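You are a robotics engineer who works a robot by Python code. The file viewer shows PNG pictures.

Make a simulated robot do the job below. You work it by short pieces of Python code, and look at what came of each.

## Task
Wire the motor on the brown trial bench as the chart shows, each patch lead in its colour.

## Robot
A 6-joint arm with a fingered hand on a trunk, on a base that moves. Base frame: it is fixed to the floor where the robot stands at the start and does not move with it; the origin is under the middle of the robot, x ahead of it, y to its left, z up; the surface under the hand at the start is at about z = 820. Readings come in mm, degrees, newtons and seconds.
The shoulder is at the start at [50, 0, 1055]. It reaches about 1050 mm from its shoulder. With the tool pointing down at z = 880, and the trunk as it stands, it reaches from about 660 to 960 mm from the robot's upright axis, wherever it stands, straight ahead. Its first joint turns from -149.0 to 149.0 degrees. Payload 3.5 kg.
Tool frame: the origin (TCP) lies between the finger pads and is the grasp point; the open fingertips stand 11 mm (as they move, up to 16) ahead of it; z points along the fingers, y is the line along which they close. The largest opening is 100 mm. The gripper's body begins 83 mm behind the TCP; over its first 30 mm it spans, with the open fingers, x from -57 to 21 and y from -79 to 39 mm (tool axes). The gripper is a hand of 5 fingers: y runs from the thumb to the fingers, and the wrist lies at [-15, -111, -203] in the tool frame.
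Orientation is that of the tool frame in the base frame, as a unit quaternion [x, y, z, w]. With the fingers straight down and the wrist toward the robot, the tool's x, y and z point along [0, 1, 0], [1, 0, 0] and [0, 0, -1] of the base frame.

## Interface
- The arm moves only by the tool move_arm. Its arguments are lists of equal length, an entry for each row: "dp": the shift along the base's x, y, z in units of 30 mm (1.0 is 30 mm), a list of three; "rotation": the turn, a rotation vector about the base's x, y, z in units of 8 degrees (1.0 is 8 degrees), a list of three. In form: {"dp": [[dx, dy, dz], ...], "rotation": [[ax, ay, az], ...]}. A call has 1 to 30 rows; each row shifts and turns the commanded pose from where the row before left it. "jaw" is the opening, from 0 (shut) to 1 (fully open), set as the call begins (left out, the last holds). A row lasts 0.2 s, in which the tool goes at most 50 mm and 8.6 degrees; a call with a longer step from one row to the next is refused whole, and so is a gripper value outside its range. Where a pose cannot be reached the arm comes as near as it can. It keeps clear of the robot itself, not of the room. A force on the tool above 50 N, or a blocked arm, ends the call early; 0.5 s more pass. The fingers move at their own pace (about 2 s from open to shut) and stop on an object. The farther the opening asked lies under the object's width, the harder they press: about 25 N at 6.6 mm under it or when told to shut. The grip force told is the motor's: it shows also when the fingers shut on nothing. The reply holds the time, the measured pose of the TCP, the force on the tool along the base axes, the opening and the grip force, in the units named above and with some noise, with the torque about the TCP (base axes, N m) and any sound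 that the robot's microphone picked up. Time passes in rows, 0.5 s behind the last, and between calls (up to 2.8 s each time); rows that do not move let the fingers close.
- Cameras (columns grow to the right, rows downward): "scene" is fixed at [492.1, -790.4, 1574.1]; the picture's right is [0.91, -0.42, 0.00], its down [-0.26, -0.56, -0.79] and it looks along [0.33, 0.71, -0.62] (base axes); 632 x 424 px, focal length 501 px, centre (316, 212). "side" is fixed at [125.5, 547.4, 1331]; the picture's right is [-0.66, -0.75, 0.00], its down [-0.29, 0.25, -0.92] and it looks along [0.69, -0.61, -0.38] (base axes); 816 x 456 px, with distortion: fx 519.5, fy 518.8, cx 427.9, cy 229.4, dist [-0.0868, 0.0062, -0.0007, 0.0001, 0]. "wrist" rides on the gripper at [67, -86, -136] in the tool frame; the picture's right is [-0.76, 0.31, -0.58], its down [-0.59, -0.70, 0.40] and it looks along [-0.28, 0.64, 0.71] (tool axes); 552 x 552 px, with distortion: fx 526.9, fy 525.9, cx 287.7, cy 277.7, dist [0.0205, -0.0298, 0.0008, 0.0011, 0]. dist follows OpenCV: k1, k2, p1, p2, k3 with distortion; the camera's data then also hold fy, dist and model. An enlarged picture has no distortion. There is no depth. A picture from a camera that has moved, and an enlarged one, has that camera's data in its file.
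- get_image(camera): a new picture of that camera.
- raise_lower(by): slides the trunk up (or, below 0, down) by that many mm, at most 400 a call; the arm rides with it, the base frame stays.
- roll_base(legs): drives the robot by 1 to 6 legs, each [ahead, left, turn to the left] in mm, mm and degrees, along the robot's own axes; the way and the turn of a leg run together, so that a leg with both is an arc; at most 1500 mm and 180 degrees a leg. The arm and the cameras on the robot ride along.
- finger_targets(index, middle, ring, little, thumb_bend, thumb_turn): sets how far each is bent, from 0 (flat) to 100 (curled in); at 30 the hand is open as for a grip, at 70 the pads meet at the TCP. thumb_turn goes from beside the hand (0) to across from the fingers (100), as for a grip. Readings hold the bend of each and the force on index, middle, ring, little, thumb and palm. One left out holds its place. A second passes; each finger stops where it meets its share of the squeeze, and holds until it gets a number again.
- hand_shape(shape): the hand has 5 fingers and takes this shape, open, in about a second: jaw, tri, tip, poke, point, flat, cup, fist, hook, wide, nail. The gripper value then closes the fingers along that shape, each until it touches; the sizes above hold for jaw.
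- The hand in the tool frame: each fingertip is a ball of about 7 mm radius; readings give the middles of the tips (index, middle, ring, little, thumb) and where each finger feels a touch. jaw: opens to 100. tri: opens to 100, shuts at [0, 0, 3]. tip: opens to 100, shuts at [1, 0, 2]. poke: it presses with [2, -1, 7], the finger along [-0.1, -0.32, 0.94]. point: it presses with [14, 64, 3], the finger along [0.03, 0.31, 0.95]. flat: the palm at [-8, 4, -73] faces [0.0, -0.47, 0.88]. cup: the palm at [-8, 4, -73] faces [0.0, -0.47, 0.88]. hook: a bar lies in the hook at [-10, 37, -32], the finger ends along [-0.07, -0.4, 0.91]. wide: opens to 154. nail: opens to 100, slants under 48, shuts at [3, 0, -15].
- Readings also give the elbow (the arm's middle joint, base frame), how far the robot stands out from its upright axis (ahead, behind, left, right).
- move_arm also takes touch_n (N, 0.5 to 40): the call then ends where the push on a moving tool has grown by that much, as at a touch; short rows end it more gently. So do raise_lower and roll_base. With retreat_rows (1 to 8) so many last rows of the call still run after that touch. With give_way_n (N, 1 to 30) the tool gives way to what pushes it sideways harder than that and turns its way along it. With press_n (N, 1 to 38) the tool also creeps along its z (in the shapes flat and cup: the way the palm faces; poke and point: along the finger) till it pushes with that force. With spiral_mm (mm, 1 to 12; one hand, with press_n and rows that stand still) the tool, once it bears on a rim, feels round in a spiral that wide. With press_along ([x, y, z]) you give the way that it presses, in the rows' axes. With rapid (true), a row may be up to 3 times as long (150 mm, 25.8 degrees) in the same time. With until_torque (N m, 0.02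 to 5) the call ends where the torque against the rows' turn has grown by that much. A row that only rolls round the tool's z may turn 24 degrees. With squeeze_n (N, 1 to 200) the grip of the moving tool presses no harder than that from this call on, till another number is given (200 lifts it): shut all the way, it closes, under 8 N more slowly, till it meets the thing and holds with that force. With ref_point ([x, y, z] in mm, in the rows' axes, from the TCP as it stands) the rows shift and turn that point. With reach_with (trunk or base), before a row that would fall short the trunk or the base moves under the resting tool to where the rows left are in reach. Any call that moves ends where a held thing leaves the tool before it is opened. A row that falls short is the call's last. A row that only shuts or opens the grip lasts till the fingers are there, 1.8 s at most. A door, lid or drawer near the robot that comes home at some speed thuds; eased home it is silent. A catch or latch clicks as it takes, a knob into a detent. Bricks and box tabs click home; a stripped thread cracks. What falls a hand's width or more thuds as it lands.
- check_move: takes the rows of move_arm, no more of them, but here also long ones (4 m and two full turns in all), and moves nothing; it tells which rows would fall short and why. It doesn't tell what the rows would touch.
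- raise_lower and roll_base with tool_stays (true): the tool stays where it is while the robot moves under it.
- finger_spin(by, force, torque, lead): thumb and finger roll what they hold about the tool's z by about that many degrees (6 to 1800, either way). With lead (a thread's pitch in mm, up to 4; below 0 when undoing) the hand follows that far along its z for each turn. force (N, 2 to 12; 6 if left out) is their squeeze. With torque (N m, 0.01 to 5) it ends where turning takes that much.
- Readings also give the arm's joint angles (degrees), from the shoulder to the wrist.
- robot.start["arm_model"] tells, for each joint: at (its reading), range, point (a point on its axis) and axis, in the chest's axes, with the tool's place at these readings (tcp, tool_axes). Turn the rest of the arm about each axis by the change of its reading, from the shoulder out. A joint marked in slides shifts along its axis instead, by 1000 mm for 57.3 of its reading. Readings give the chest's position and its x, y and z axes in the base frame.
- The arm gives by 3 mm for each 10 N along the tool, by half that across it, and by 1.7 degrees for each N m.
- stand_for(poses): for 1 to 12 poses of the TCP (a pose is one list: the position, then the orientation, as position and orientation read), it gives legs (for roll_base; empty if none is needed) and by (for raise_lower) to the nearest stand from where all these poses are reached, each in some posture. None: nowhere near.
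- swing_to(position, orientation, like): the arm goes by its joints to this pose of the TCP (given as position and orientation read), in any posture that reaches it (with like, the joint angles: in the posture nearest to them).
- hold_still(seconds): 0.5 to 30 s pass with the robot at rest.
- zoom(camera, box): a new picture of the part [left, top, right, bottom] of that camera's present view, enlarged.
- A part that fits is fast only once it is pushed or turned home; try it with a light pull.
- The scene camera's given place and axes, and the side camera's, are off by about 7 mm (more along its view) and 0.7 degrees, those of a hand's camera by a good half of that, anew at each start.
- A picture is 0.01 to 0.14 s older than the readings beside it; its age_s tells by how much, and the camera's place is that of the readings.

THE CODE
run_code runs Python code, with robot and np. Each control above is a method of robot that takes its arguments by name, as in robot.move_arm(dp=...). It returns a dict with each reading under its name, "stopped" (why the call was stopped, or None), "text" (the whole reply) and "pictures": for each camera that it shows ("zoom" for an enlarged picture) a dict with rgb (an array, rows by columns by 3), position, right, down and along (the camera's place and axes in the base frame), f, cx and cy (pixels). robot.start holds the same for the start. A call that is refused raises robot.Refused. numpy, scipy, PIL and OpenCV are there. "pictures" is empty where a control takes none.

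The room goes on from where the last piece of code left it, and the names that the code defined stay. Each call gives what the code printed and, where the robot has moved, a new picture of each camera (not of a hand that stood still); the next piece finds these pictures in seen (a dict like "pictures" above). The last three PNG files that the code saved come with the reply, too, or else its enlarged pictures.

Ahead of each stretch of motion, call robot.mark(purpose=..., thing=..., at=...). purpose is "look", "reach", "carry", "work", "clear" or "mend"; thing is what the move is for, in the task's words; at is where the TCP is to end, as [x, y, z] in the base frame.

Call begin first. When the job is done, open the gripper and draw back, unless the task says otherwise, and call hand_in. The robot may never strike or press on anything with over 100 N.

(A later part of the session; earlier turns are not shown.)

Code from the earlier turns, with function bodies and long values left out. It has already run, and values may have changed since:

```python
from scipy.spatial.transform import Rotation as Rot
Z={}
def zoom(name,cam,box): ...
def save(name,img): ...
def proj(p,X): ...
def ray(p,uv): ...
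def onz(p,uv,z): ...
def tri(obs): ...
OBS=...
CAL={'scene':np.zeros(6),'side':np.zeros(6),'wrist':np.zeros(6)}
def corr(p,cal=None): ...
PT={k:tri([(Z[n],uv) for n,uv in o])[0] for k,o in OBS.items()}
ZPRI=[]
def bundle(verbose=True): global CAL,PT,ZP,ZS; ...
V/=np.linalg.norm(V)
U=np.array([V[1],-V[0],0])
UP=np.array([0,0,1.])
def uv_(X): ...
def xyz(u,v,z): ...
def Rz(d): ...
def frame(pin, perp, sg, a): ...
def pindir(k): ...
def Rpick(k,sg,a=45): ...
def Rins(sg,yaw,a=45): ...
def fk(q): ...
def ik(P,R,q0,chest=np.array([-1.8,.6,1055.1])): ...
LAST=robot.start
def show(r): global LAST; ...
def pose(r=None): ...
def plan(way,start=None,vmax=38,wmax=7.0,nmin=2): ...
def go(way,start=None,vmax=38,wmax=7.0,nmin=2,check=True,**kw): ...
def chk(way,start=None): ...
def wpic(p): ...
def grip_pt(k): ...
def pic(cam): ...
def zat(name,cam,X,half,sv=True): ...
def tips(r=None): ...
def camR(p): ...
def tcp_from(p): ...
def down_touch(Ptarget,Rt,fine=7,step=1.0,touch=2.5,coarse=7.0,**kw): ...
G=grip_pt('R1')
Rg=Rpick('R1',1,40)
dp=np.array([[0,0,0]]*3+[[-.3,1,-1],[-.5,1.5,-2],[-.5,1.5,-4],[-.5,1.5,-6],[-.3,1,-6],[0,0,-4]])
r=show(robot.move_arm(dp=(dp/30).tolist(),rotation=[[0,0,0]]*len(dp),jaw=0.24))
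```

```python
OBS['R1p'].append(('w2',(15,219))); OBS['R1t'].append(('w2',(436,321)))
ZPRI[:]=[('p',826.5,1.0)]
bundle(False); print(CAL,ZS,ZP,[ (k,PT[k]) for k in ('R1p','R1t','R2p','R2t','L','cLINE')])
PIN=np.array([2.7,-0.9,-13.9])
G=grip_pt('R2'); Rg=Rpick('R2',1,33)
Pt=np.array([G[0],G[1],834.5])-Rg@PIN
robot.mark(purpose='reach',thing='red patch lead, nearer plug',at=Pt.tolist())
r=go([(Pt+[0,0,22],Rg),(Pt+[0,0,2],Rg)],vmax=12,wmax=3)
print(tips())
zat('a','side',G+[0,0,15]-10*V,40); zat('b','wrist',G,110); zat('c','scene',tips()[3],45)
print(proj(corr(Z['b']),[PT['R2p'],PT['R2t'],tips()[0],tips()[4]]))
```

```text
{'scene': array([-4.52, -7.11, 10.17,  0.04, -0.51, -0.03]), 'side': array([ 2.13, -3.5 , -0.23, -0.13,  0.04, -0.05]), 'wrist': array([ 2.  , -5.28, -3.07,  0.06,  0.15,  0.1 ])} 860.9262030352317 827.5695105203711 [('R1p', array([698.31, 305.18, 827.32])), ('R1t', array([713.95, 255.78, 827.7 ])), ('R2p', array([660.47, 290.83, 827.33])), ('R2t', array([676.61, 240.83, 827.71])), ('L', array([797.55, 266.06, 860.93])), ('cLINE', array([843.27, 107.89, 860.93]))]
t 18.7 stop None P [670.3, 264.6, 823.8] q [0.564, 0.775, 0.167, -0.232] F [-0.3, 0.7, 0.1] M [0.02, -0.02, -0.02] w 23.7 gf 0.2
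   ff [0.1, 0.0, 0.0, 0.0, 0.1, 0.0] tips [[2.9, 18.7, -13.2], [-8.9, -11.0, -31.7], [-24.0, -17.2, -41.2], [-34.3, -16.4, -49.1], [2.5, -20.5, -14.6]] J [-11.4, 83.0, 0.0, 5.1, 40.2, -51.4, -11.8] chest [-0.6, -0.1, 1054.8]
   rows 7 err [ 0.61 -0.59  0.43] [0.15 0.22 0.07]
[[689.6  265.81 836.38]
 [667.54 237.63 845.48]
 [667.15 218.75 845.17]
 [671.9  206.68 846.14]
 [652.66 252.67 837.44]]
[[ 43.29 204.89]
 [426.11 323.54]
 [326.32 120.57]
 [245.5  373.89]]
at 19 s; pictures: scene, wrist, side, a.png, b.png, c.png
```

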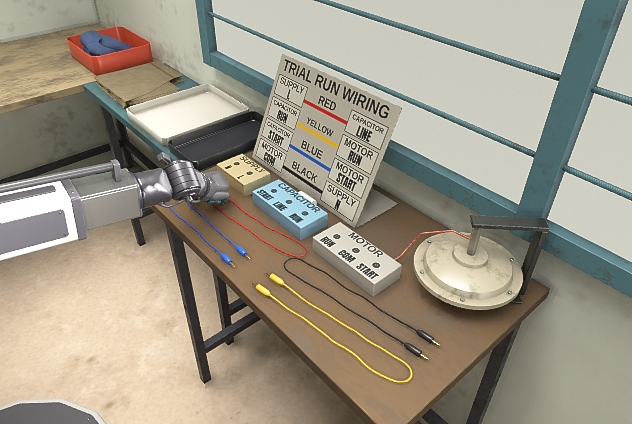

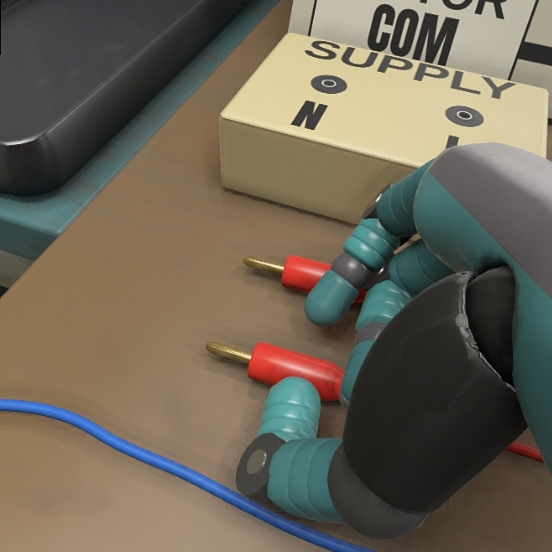

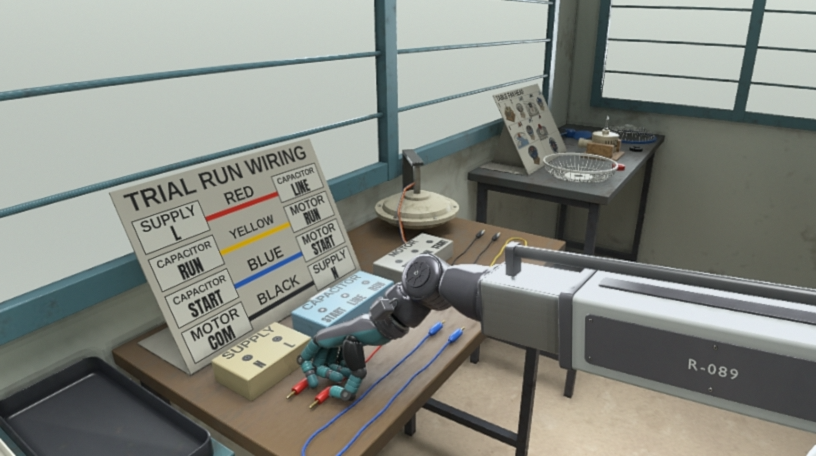

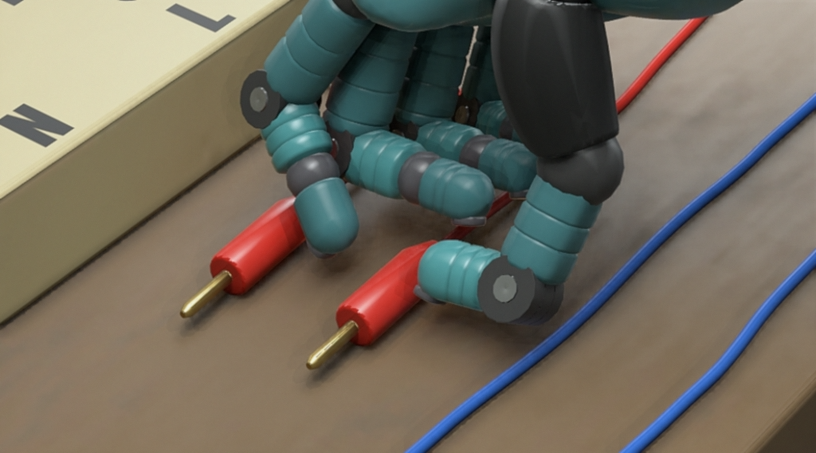

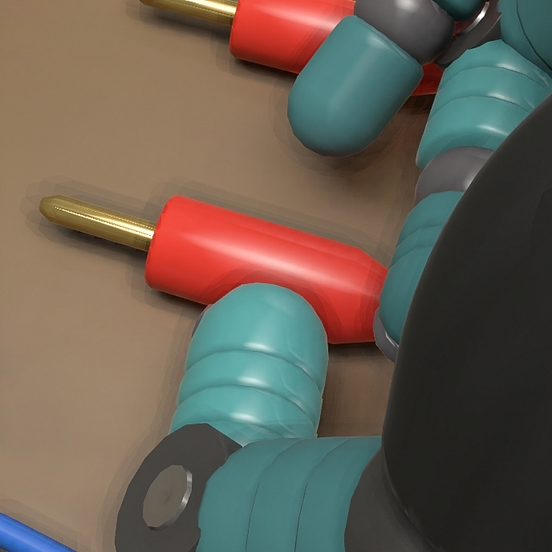

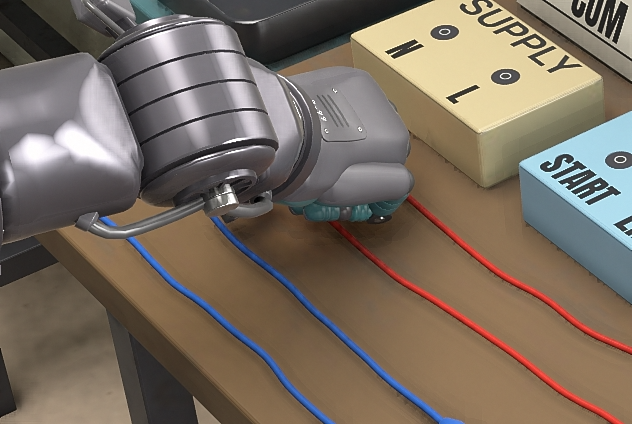

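```python
p,_=pic('wrist'); q=corr(p)
print('blue',[uv_(onz(q,a,822.5)) for a in [(150,455),(240,500),(300,530)]])
print('hinge face',uv_(tri([(corr(Z['a']),(504,288)),(corr(Z['b']),(168,496))])[0]),tri([(corr(Z['a']),(504,288)),(corr(Z['b']),(168,496))])[1])
for n,a,b in [('thumb',(445,268),(262,348)),('index',(331,224),(337,107)),('pin',(309,367),(41,206))]:
    X,e=tri([(corr(Z['a']),a),(corr(Z['b']),b)]); P,R=pose(); print(n,uv_(X),e,(X-P)@R)
print([uv_(t) for t in tips()],uv_(G))
```

```text
blue [array([677.16,  95.45, 822.5 ]), array([674.66,  65.65, 822.5 ]), array([673.13,  47.21, 822.5 ])]
hinge face [677.09  61.97 845.71] [np.float64(0.7108251506837394), np.float64(0.7108251506838155)]
thumb [699.37  59.27 840.05] [np.float64(0.2682378207347924), np.float64(0.2682378207348513)] [  3.   -18.42 -17.4 ]
index [737.12  61.65 839.21] [np.float64(0.16199107669209234), np.float64(0.16199107669202034)] [  3.63  19.38 -16.1 ]
pin [714.84  94.92 827.01] [np.float64(0.4332944380063419), np.float64(0.43329443800620326)] [25.31 -1.84 12.73]
[array([736.4 ,  62.61, 836.38]), array([707.35,  41.71, 845.48]), array([701.69,  23.7 , 845.17]), array([702.89,  10.78, 846.14]), array([697.26,  60.32, 837.44])] [716.37  62.25 827.71]
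at 19 s; pictures: none, as the robot has not moved
```

```python
dp=np.array([1.25*U-1.5*UP]*2+[[0,0,0]]*4)
r=show(robot.move_arm(dp=(dp/30).tolist(),rotation=[[0,0,0]]*len(dp),press_n=3,press_along=[0,0,-1])); print(r['text'])
print([uv_(t) for t in tips()])
zat('a','side',G+[0,0,10]-10*V,30); zat('b','wrist',G,110)
```

```text
t 20.1 stop None P [672.8, 264.6, 815.8] q [0.564, 0.775, 0.167, -0.232] F [-0.4, -0.5, 0.7] M [-0.03, -0.07, 0.0] w 23.8 gf 0.0
   ff [2.2, 0.1, 0.0, 0.1, 0.0, 0.0] tips [[2.9, 18.7, -13.2], [-8.9, -11.0, -31.7], [-24.0, -17.2, -41.2], [-34.3, -16.4, -49.1], [2.5, -20.5, -14.6]] J [-11.4, 82.2, 0.0, 5.3, 40.6, -50.8, -12.5] chest [-0.7, -0.1, 1054.8]
clock: 20.1
position: [672.8, 264.6, 815.8]
orientation: [0.564, 0.775, 0.167, -0.232]
ft_force: [-0.4, -0.5, 0.7]
mean force: [-0.11, -0.2, 0.35]
moment: [-0.03, -0.07, 0.0]
gripper_width: 23.8
finger_force: 0.0
shape: nail
bend: [72.0, 91.0, 94.0, 96.0, 48.0, 100.0]
finger forces: [2.2, 0.1, 0.0, 0.1, 0.0, 0.0]
fingertips: [[2.9, 18.7, -13.2], [-8.9, -11.0, -31.7], [-24.0, -17.2, -41.2], [-34.3, -16.4, -49.1], [2.5, -20.5, -14.6]]
touch: [[-0.8, 34.8, -23.1], -, -, -, -]
joint angles: [-11.4, 82.2, 0.0, 5.3, 40.6, -50.8, -12.5]
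elbow: [509.4, 87.5, 990.4]
joints allow a turn about the tool's z of: [140.0, -120.0]
trunk travel left (down, up): [-550.0, 160.0]
robot x, y, heading: [2.5, 1.3, -0.2]
stands out: [737.0, 310.0, 310.0, 310.0]
chest position: [-0.7, -0.1, 1054.8]
chest axes: [[1.0, 0.0, 0.0007], [0.0, 1.0, -0.0009], [-0.0007, 0.0009, 1.0]]
[array([738.8 ,  61.91, 828.38]), array([709.75,  41.01, 837.48]), array([704.09,  23.  , 837.17]), array([705.29,  10.08, 838.14]), array([699.66,  59.62, 829.44])]
at 20 s; pictures: scene, wrist, side, a.png, b.png
```

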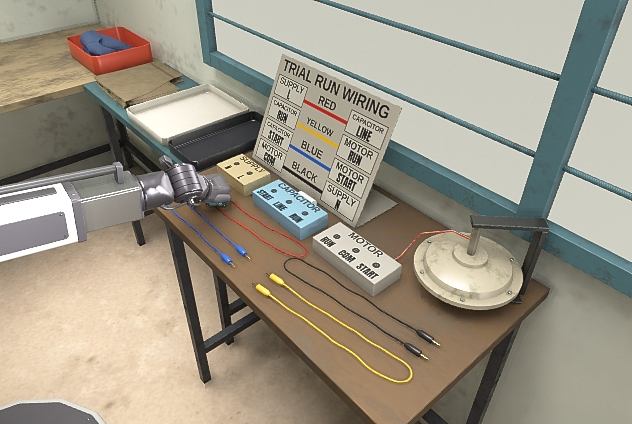

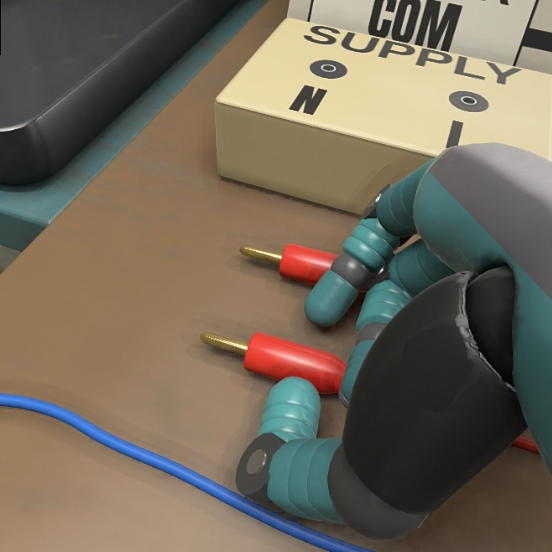

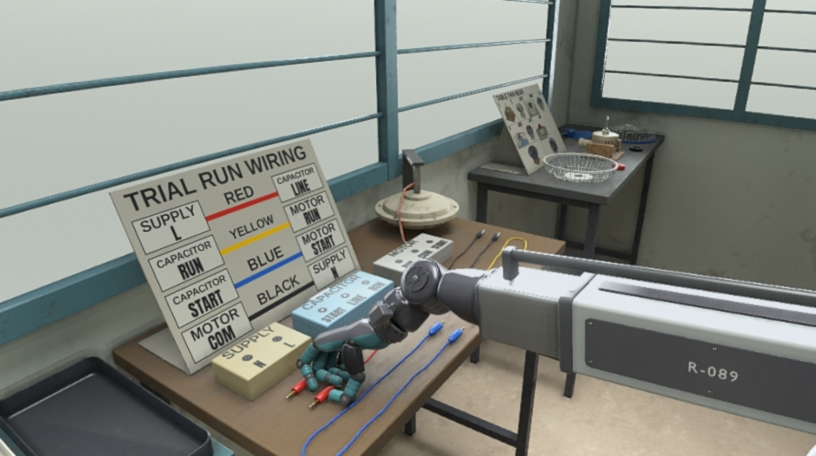

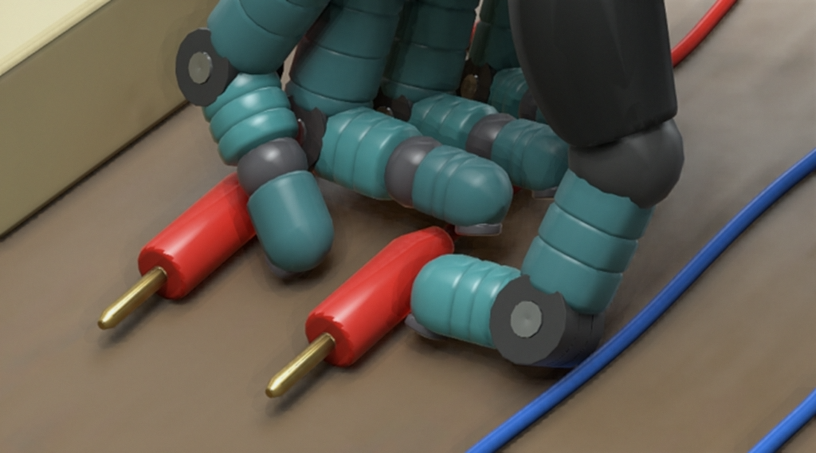

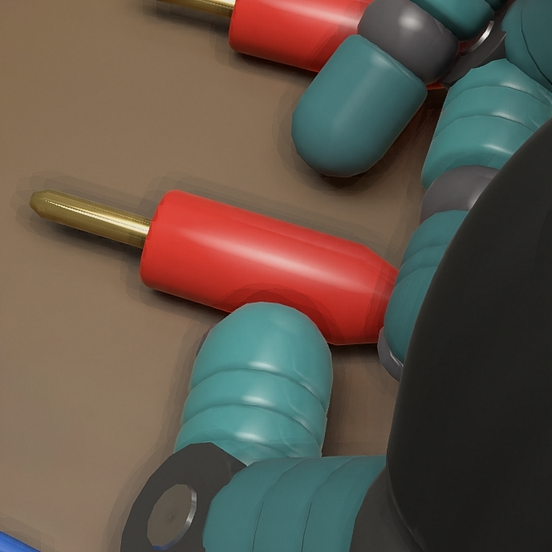

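```python
r=show(robot.move_arm(dp=[[0,0,0]]*7,rotation=[[0,0,0]]*7,jaw=0.0,squeeze_n=5,press_n=3,press_along=[0,0,-1])); print(r['text'])
print([uv_(t) for t in tips()])
zat('a','side',G+[0,0,10]-10*V,30); zat('b','wrist',G,110)
```

```text
t 23.3 stop None P [672.4, 264.6, 814.9] q [0.564, 0.775, 0.167, -0.232] F [-0.2, -0.9, 2.9] M [0.03, -0.02, 0.03] w 6.8 gf 4.7
   ff [6.3, 0.1, 0.1, 0.1, 7.0, 0.0] tips [[3.6, 9.9, -14.5], [-8.2, -15.4, -46.0], [-23.5, -19.3, -52.2], [-32.7, -17.7, -60.1], [1.9, -11.4, -15.4]] J [-11.4, 82.1, 0.0, 5.3, 40.6, -50.8, -12.5] chest [-0.8, -0.2, 1054.8]
clock: 23.3
position: [672.4, 264.6, 814.9]
orientation: [0.564, 0.775, 0.167, -0.232]
ft_force: [-0.2, -0.9, 2.9]
mean force: [-0.66, -0.71, 2.95]
moment: [0.03, -0.02, 0.03]
gripper_width: 6.8
finger_force: 4.7
shape: nail
bend: [76.0, 100.0, 100.0, 100.0, 47.0, 100.0]
finger forces: [6.3, 0.1, 0.1, 0.1, 7.0, 0.0]
fingertips: [[3.6, 9.9, -14.5], [-8.2, -15.4, -46.0], [-23.5, -19.3, -52.2], [-32.7, -17.7, -60.1], [1.9, -11.4, -15.4]]
touch: [[4.3, 5.5, -14.4], -, -, -, [1.5, -6.0, -14.3]]
joint angles: [-11.4, 82.1, 0.0, 5.3, 40.6, -50.8, -12.5]
elbow: [509.1, 91.9, 992.4]
joints allow a turn about the tool's z of: [140.0, -120.0]
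trunk travel left (down, up): [-550.0, 160.0]
robot x, y, heading: [2.5, 1.3, -0.2]
stands out: [732.0, 310.0, 310.0, 310.0]
chest position: [-0.8, -0.2, 1054.8]
chest axes: [[1.0, 0.0, 0.0009], [0.0, 1.0, -0.0008], [-0.0009, 0.0008, 1.0]]
[array([729.63,  61.63, 828.98]), array([705.22,  33.75, 848.94]), array([701.81,  17.44, 845.76]), array([703.77,   5.47, 847.32]), array([708.4 ,  59.07, 828.86])]
at 23 s; pictures: scene, wrist, side, a.png, b.png
```

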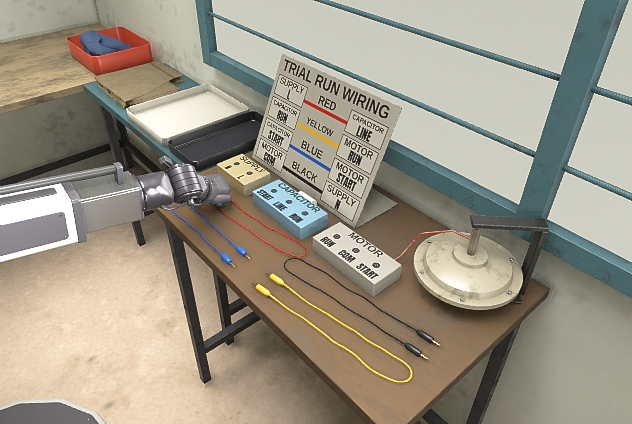

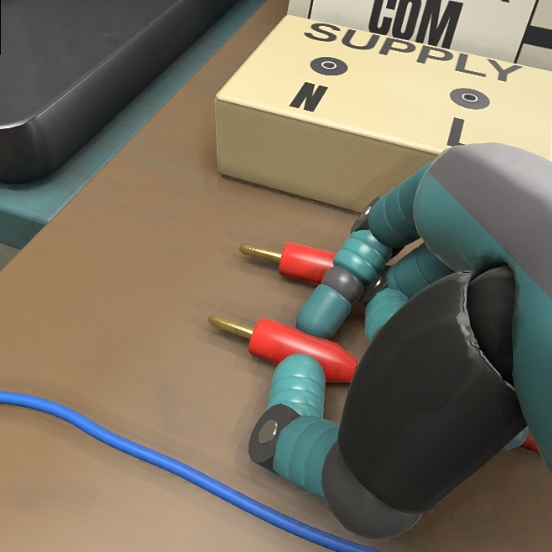

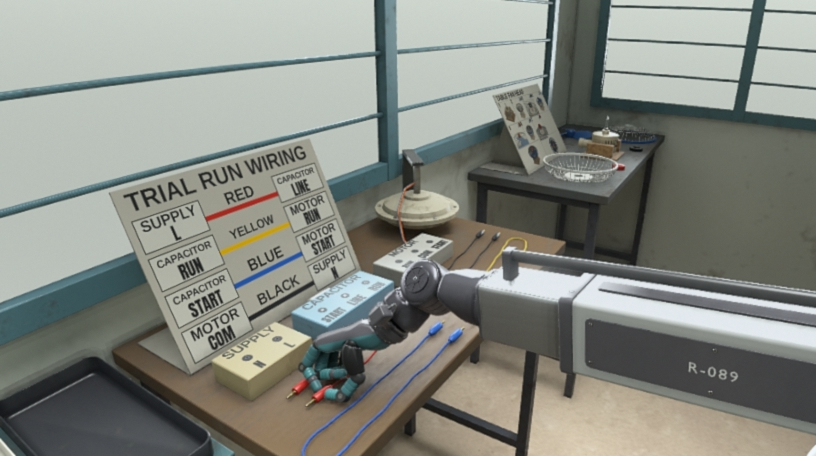

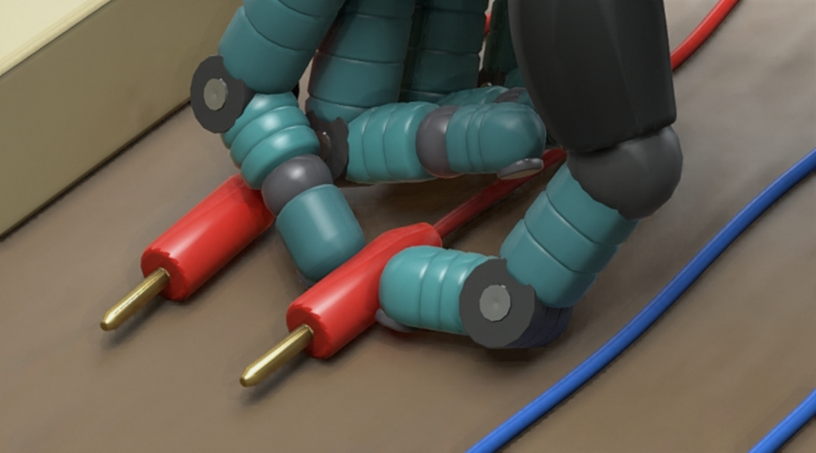

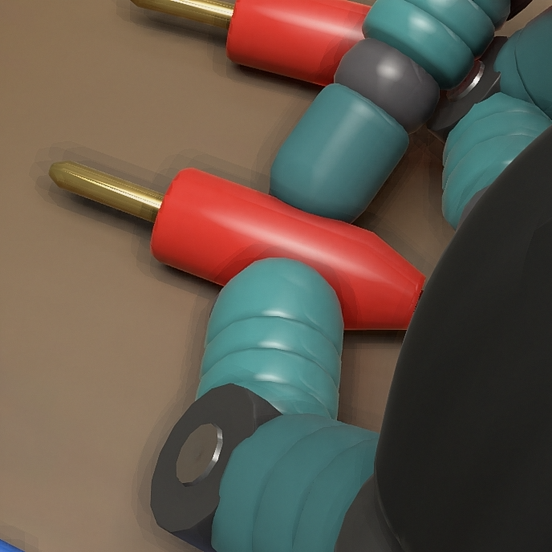

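```python
Z['g2s']=Z['a'];Z['g2w']=Z['b']; P,R=pose()
for n,a,b in [('pin',(243,383),(50,172)),('tail',(440,232),(422,305))]:
    X,e=tri([(corr(Z['a']),a),(corr(Z['b']),b)]); print(n,uv_(X),e,(X-P)@R)
robot.mark(purpose='carry',thing='red patch lead to CAPACITOR LINE',at=(PT['cLINE']+[0,0,15]).tolist())
dp=np.array([[0,0,4]]+[[0,0,8]]*6+[[0,0,4]])
r=show(robot.move_arm(dp=(dp/30).tolist(),rotation=[[0,0,0]]*len(dp))); print(r.get('touch'))
C=tips()[[0,4]].mean(0)
zat('a','side',C-10*V,40); zat('b','wrist',C,110)
```

```text
pin [721.22  95.13 826.86] [np.float64(0.2796007404508052), np.float64(0.27960074045073646)] [30.66  2.52  5.76]
tail [717.25  44.14 829.8 ] [np.float64(0.4981321772501641), np.float64(0.4981321772502223)] [-10.28  -3.01 -24.53]
t 25.2 stop None P [673.7, 265.0, 870.6] q [0.564, 0.775, 0.166, -0.231] F [0.6, 0.2, -0.8] M [0.02, 0.01, -0.01] w 6.6 gf 4.6
   ff [5.0, 0.1, 0.0, 0.0, 4.9, 0.0] tips [[3.1, 11.1, -15.3], [-8.2, -15.4, -46.0], [-23.5, -19.3, -52.2], [-32.7, -17.7, -60.1], [1.9, -11.4, -15.4]] J [-11.3, 87.6, 0.0, 5.1, 37.9, -55.0, -8.2] chest [-0.6, -0.1, 1054.8]
[[3.1, 6.3, -14.4], None, None, None, [1.3, -5.6, -14.4]]
at 25 s; pictures: scene, wrist, side, a.png, b.png
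```

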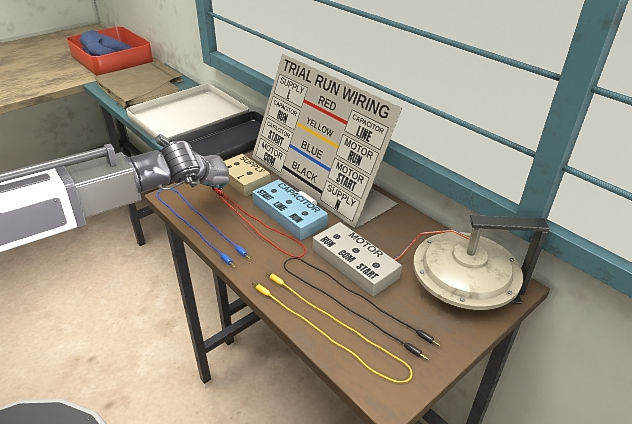

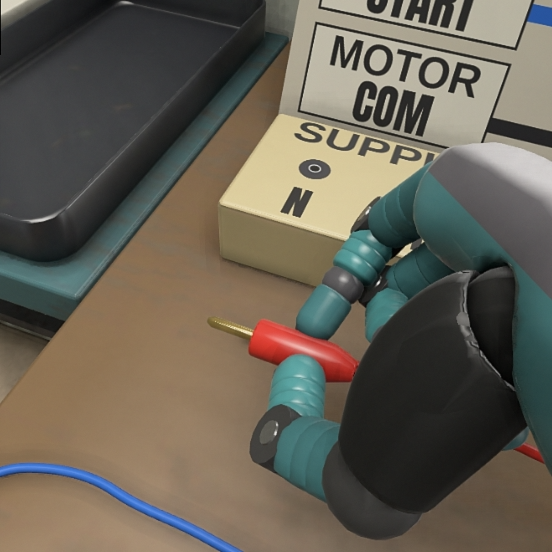

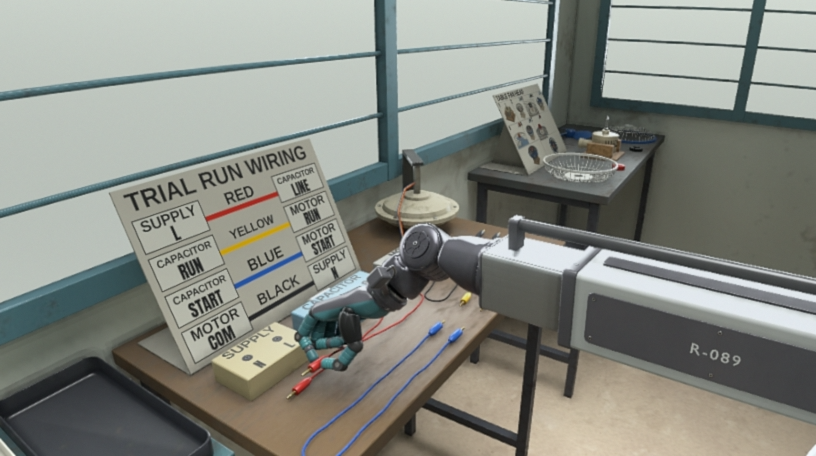

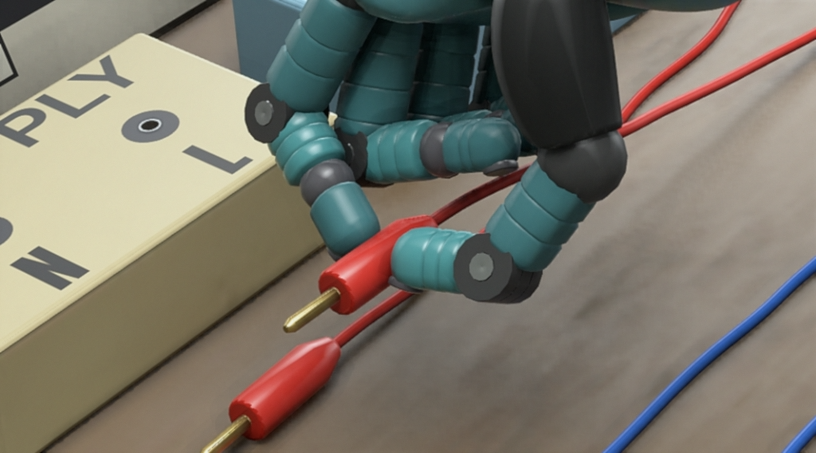

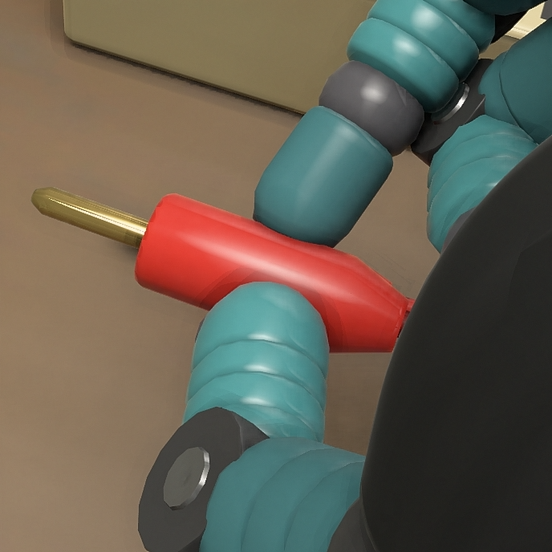

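```python
def inhand(pairs_pin,pairs_tail):
    P,R=pose()
    X,e=tri([(corr(Z[n]),a) for n,a in pairs_pin]); T,e2=tri([(corr(Z[n]),a) for n,a in pairs_tail])
    d=(X-T); L=np.linalg.norm(d); d/=L
    print('pin',uv_(X),np.array(e),'tail',uv_(T),np.array(e2),'len',round(L,1),'dir uvz',uv_(d),'| tool pin',(X-P)@R,'dir',d@R)
    return (X-P)@R,d@R
pt,dt=inhand([('a',(286,330)),('b',(33,197))],[('a',(436,220)),('b',(409,324))])
def align(a,b):
    ax=np.cross(a,b); s=np.linalg.norm(ax)
    return np.eye(3) if s<1e-9 else Rot.from_rotvec(ax/s*np.arctan2(s,a@b)).as_matrix()
def Rplug(sg,yaw,dt):
    a=np.degrees(np.arctan2(dt[2],sg*dt[0])); R=Rins(sg,yaw,a); return align(R@dt,-UP)@R
def slerp(Ra,Rb,t): return Rot.from_rotvec(t*Rot.from_matrix(Rb@Ra.T).as_rotvec()).as_matrix()@Ra
CAMT=np.array([67,-86,-136.]); WR=np.array([-15,-111,-203.])
def preview(way,pt=None,vmax=38,wmax=7,start=None):
    dp,dr=plan(way,start,vmax,wmax); P,R=pose() if start is None else start; q=np.array(LAST['joint angles'])
    for i,(a,b) in enumerate(zip(dp,dr)):
        P=P+30*np.array(a); R=Rot.from_rotvec(np.radians(8*np.array(b))).as_matrix()@R; q=ik(P,R,q,np.array(LAST['chest position']))
        if i%2==0 or i==len(dp)-1: print(i,'pinch',uv_(P+R@PIN).round(),'pin',uv_(P+R@pt).round() if pt is not None else '','cam',uv_(P+R@CAMT).round(),'wrist',uv_(P+R@WR).round(),'little',uv_(P+R@[-45,30,-52]).round(),q[[0,1,3,4,5,6]].round())
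    print(robot.check_move(dp=dp,rotation=dr)['text'].split('\n')[0])
Ri=Rplug(1,-70,dt); S=PT['cLINE']
Pe=S+[0,0,14]-Ri@pt
P,R=pose(); Rm=slerp(R,Ri,.6)
way=[(xyz(785,-45,935)-Rm@PIN,Rm),(Pe,Ri)]
preview(way,pt,vmax=25,wmax=6)
```

```text
pin [723.06  94.51 880.02] [0.68 0.68] tail [721.51  42.31 881.33] [1.14 1.14] len 52.2 dir uvz [ 0.03  1.   -0.03] | tool pin [28.74  2.99  7.46] dir [0.82 0.06 0.57]
0 pinch [722.  58. 887.] pin [725.  92. 882.] cam [ 637.   46. 1024.] wrist [ 616.  -60. 1039.] little [755.  -1. 894.] [-12.  88.   5.  36. -55.  -8.]
2 pinch [732.  41. 903.] pin [734.  73. 893.] cam [ 644.   48. 1039.] wrist [ 626.  -55. 1070.] little [767. -15. 921.] [-12.  91.   6.  27. -57.  -9.]
4 pinch [745.  19. 919.] pin [746.  49. 903.] cam [ 652.   49. 1048.] wrist [ 636.  -47. 1097.] little [781. -31. 948.] [-13.  94.   6.  17. -58. -11.]
6 pinch [759.  -3. 929.] pin [760.  24. 908.] cam [ 661.   47. 1048.] wrist [ 646.  -38. 1114.] little [796. -45. 968.] [-14.  96.   7.   8. -57. -13.]
8 pinch [773. -26. 934.] pin [774.  -4. 909.] cam [ 669.   42. 1039.] wrist [ 655.  -30. 1120.] little [810. -59. 982.] [-15.  96.   8.  -1. -56. -16.]
10 pinch [788. -50. 935.] pin [789. -33. 905.] cam [ 678.   32. 1021.] wrist [ 664.  -23. 1114.] little [824. -71. 989.] [-15.  95.   8. -10. -53. -19.]
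12 pinch [804. -75. 930.] pin [805. -65. 898.] cam [688.  17. 996.] wrist [ 673.  -20. 1097.] little [839. -85. 988.] [-16.  94.   8. -19. -49. -22.]
14 pinch [ 820. -102.  922.] pin [822. -98. 888.] cam [699.  -4. 965.] wrist [ 682.  -21. 1071.] little [853. -99. 981.] [-16.  91.   9. -30. -44. -23.]
16 pinch [ 835. -126.  911.] pin [ 837. -127.  877.] cam [710. -26. 935.] wrist [ 690.  -27. 1042.] little [ 866. -112.  970.] [-15.  89.   9. -39. -39. -22.]
17 pinch [ 837. -130.  909.] pin [ 840. -132.  875.] cam [711. -30. 930.] wrist [ 691.  -28. 1037.] little [ 868. -114.  968.] [-15.  88.   9. -41. -38. -22.]
every row is in reach
at 25 s; pictures: scene, wrist, side
```

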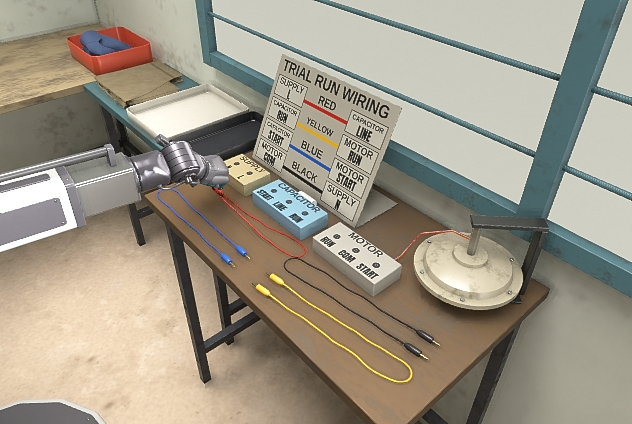

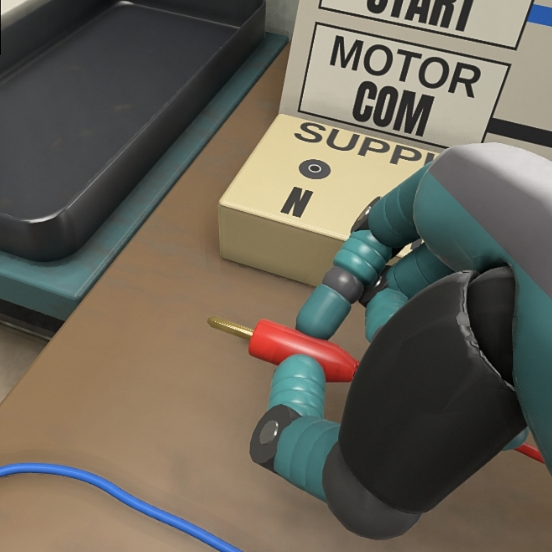

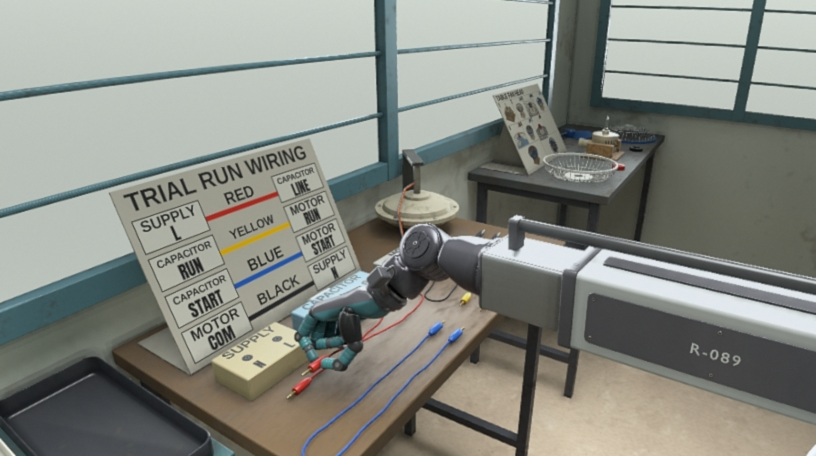

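```python
r=go(way,vmax=25,wmax=6); print(r.get('touch'))
def look_ins(S,side=False):
    zat('a','scene',S+[0,0,28],36); zat('b','wrist',S+[0,0,28],125)
    if side: zat('c','side',S+[0,0,28],38)
    P,R=pose()
    for n in 'abc'[:2+side]: print(n,'sock,pin,tail',proj(corr(Z[n]),[S,P+R@pt,P+R@(pt-52*dt)]).round(1).tolist())
look_ins(S)
```

```text
t 29.1 stop None P [847.6, 99.1, 902.1] q [0.385, 0.797, -0.234, 0.401] F [0.0, -0.8, -0.3] M [0.0, 0.02, 0.02] w 6.5 gf 4.9
   ff [4.7, 0.0, 0.1, 0.0, 4.5, 0.0] tips [[4.4, 10.0, -15.0], [-8.2, -15.4, -46.0], [-23.5, -19.3, -52.2], [-32.7, -17.7, -60.1], [1.9, -11.4, -15.4]] J [-14.8, 88.4, 0.0, 9.3, -40.3, -38.0, -22.4] chest [-0.3, -0.0, 1054.8]
   rows 18 err [-0.61  0.15 -0.88] [0.06 0.32 0.27]
[[3.8, 5.8, -13.9], None, None, None, [1.8, -5.6, -14.0]]
a sock,pin,tail [[317.7, 267.5], [314.9, 241.9], [312.2, 136.0]]
b sock,pin,tail [[110.1, 218.4], [184.7, 245.6], [514.3, 360.7]]
at 29 s; pictures: scene, wrist, side, a.png, b.png
```

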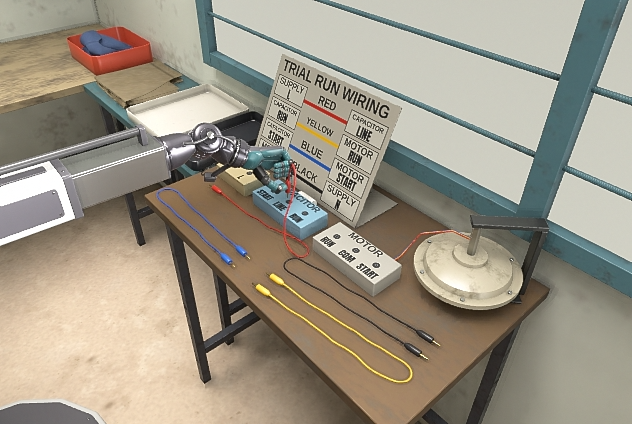

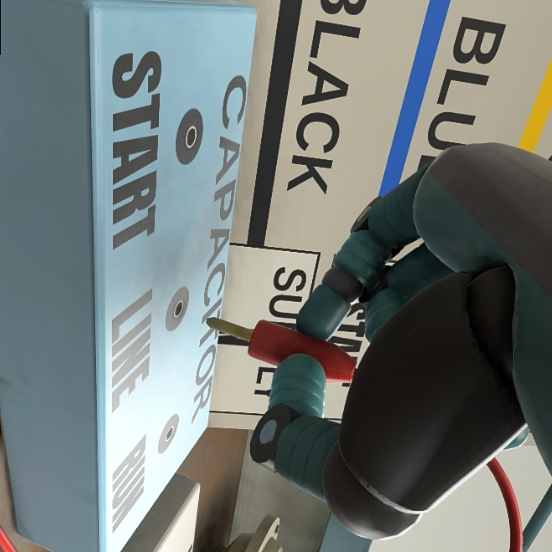

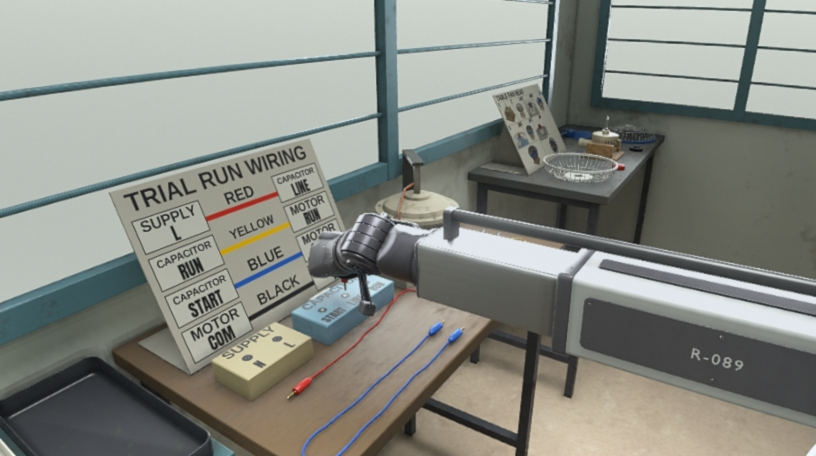

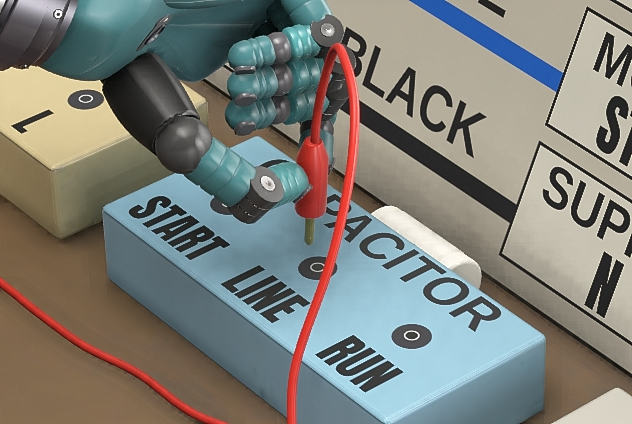

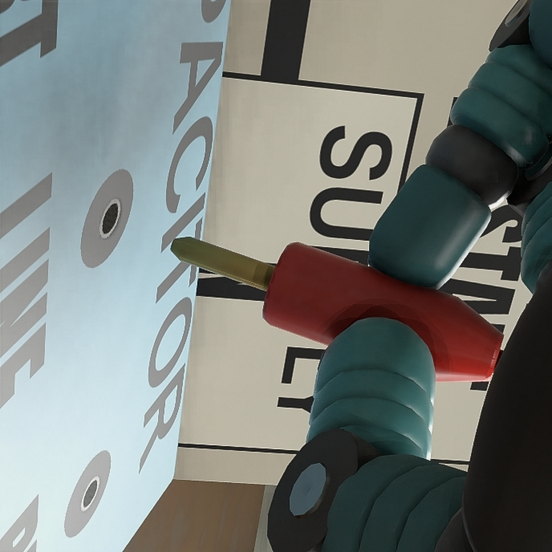

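```python
def sock_here(pairs):
    X,e=tri([(corr(Z[n]),a) for n,a in pairs]); print('socket',uv_(X),np.array(e)); return X
Sx=sock_here([('a',(318,267.5)),('b',(109,219))]); print(uv_(S))
pt,dt=inhand([('a',(309,245)),('b',(172,245))],[('a',(315,143)),('b',(500,355))])
P,R=pose(); zat('c','scene',P+R@(pt-24*dt),17)
print(proj(corr(Z['c']),[S,P+R@pt,P+R@(pt-18*dt),P+R@(pt-52*dt)]))
```

```text
socket [ 839.85 -132.06  860.84] [0.09 0.09]
[ 839.85 -131.94  860.93]
pin [ 836.81 -130.52  873.01] [0.01 0.01] tail [ 840.05 -132.46  923.45] [0.53 0.53] len 50.6 dir uvz [-0.06  0.04 -1.  ] | tool pin [30.75  1.27  6.67] dir [0.85 0.02 0.52]
[[329.   361.97]
 [310.48 314.46]
 [314.92 237.88]
 [323.52  89.38]]
at 29 s; pictures: c.png
```

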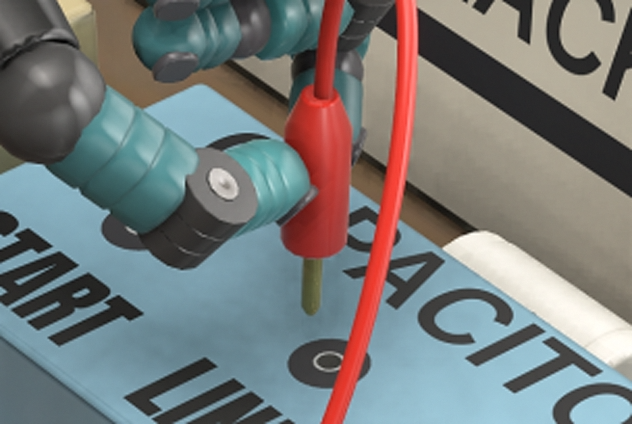

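```python
def enter(Sx,depth=19,touch=2.5,step=1.5,above=3.0,**kw):
    P,R=pose(); Rt=align(R@dt,-UP)@R; Pa=Sx+[0,0,above]-Rt@pt
    d=Pa-P; rv=np.degrees(Rot.from_matrix(Rt@R.T).as_rotvec())
    n=int(max(3,np.ceil(np.linalg.norm(d)/4),np.ceil(np.linalg.norm(rv)/2.5)))
    # sideways and turn are done in the first n-1 rows, while sinking evenly
    dp=[];dr=[];Pp,Rp=P,R; tip0=P+R@pt; tip1=Sx+[0,0,above]
    for i in range(1,n+1):
        f=min(1,i/(n-1)); Rn=slerp(R,Rt,f); tip=tip0+(tip1-tip0)*np.array([f,f,i/n]); Pn=tip-Rn@pt
        dp.append(Pn-Pp); dr.append(np.degrees(Rot.from_matrix(Rn@Rp.T).as_rotvec())); Pp,Rp=Pn,Rn
    m=int(np.ceil((above+depth)/step)); dp+=[np.array([0,0,-(above+depth)/m])]*m; dr+=[np.zeros(3)]*m
    r=show(robot.move_arm(dp=(np.array(dp)/30).tolist(),rotation=(np.array(dr)/8).tolist(),touch_n=touch,**kw))
    P,R=pose(); print('   pin vs socket',uv_(P+R@pt-Sx),'touch',r.get('touch'),r.get('sound')); return r
robot.mark(purpose='work',thing='red patch lead into CAPACITOR LINE',at=(pose()[0]+[3,0,-30]).tolist())
r=enter(Sx)
look_ins(S)
```

```text
t 31.8 stop stopped in row 11: the force on the tool changed by as much as was asked; the commanded pose now lies on the row's line, as far along as the tool got P [847.8, 97.9, 885.3] q [0.391, 0.78, -0.225, 0.433] F [-0.2, 0.1, 1.2] M [0.0, 0.02, 0.0] w 6.5 gf 5.1
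   ff [4.6, 0.0, 0.0, 0.0, 4.7, 0.0] tips [[5.0, 10.3, -15.7], [-8.2, -15.4, -46.0], [-23.5, -19.3, -52.2], [-32.7, -17.7, -60.1], [1.9, -11.4, -15.4]] J [-15.1, 85.6, 0.0, 9.0, -49.1, -33.7, -13.9] chest [-0.4, -0.0, 1054.8]
   pin vs socket [-1.18 -0.66 -5.25] touch [[3.8, 5.3, -13.6], None, None, None, [2.1, -5.7, -14.6]] None
a sock,pin,tail [[317.7, 267.5], [316.9, 279.8], [313.6, 176.5]]
b sock,pin,tail [[98.5, 216.3], [61.8, 213.4], [396.1, 329.3]]
at 32 s; pictures: scene, wrist, side, a.png, b.png
```

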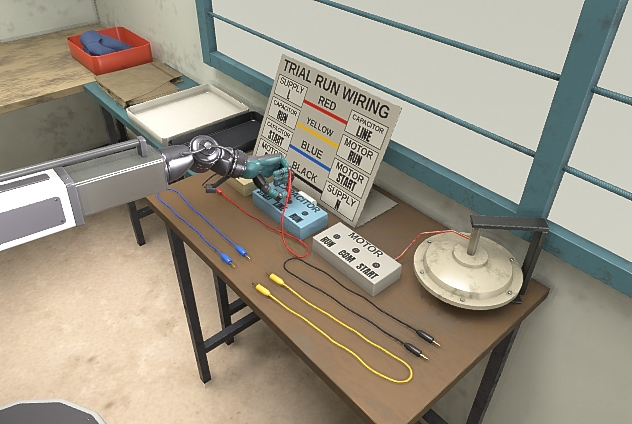

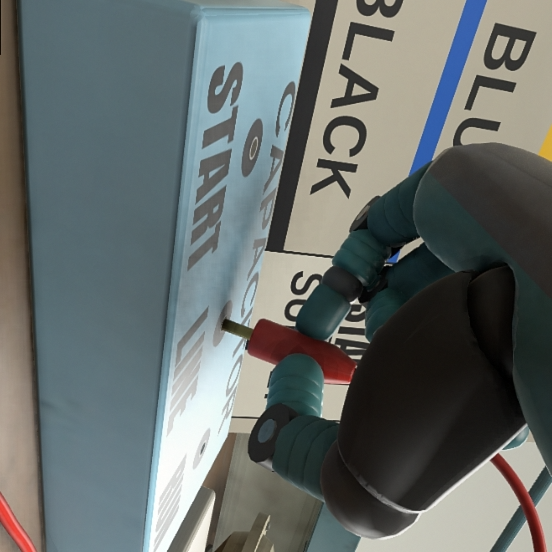

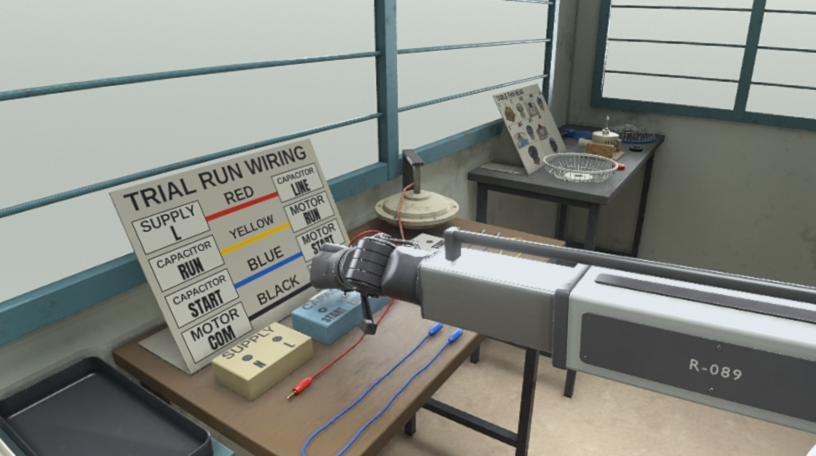

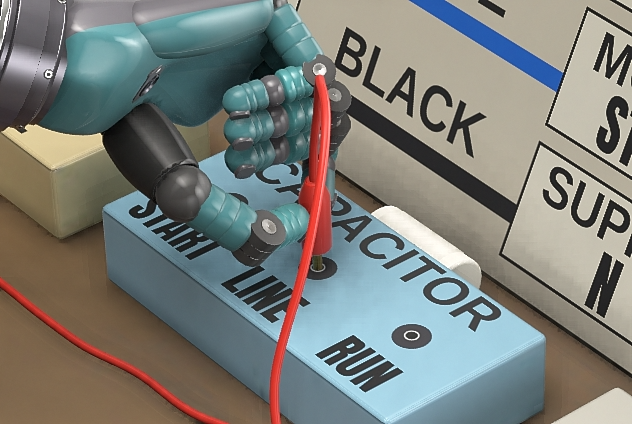

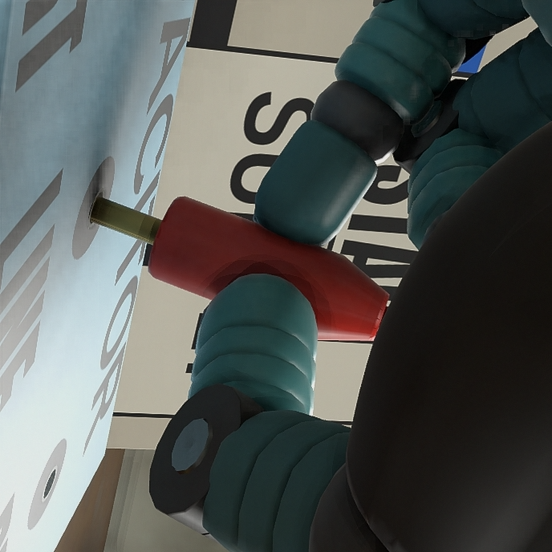

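```python
def press(n,rows=8,**kw):
    z0=pose()[0][2]
    r=show(robot.move_arm(dp=[[0,0,0]]*rows,rotation=[[0,0,0]]*rows,press_n=n,press_along=[0,0,-1],**kw))
    P,R=pose(); print('   dz',round(P[2]-z0,1),'pin vs socket',uv_(P+R@pt-Sx),'touch',r.get('touch'),[l for l in r['text'].split('\n') if 'sound' in l or 'mean' in l or 'click' in l]); return r
r=press(8,rows=8,squeeze_n=14,jaw=0.0)
look_ins(S)
```

```text
t 33.5 stop None P [848.4, 100.8, 879.7] q [0.391, 0.78, -0.226, 0.433] F [0.4, 0.1, 4.3] M [0.04, 0.04, 0.0] w 3.3 gf 14.1
   ff [14.3, 0.1, 0.0, 0.0, 13.7, 0.0] tips [[4.5, 9.0, -16.3], [-7.7, -16.7, -48.4], [-23.2, -19.8, -54.9], [-31.6, -17.4, -61.8], [3.3, -10.8, -15.2]] J [-15.2, 85.1, 0.0, 9.0, -49.7, -33.4, -13.2] chest [-0.8, -0.0, 1054.8]
   dz -5.6 pin vs socket [  0.17   1.92 -10.86] touch [[3.2, 6.2, -11.1], None, None, None, [1.7, -6.1, -10.3]] ['mean force: [-0.24, 0.71, 3.2]']
a sock,pin,tail [[317.7, 267.5], [315.9, 286.5], [312.6, 183.8]]
b sock,pin,tail [[96.5, 215.5], [30.4, 182.0], [366.1, 296.9]]
at 34 s; pictures: scene, wrist, side, a.png, b.png
```

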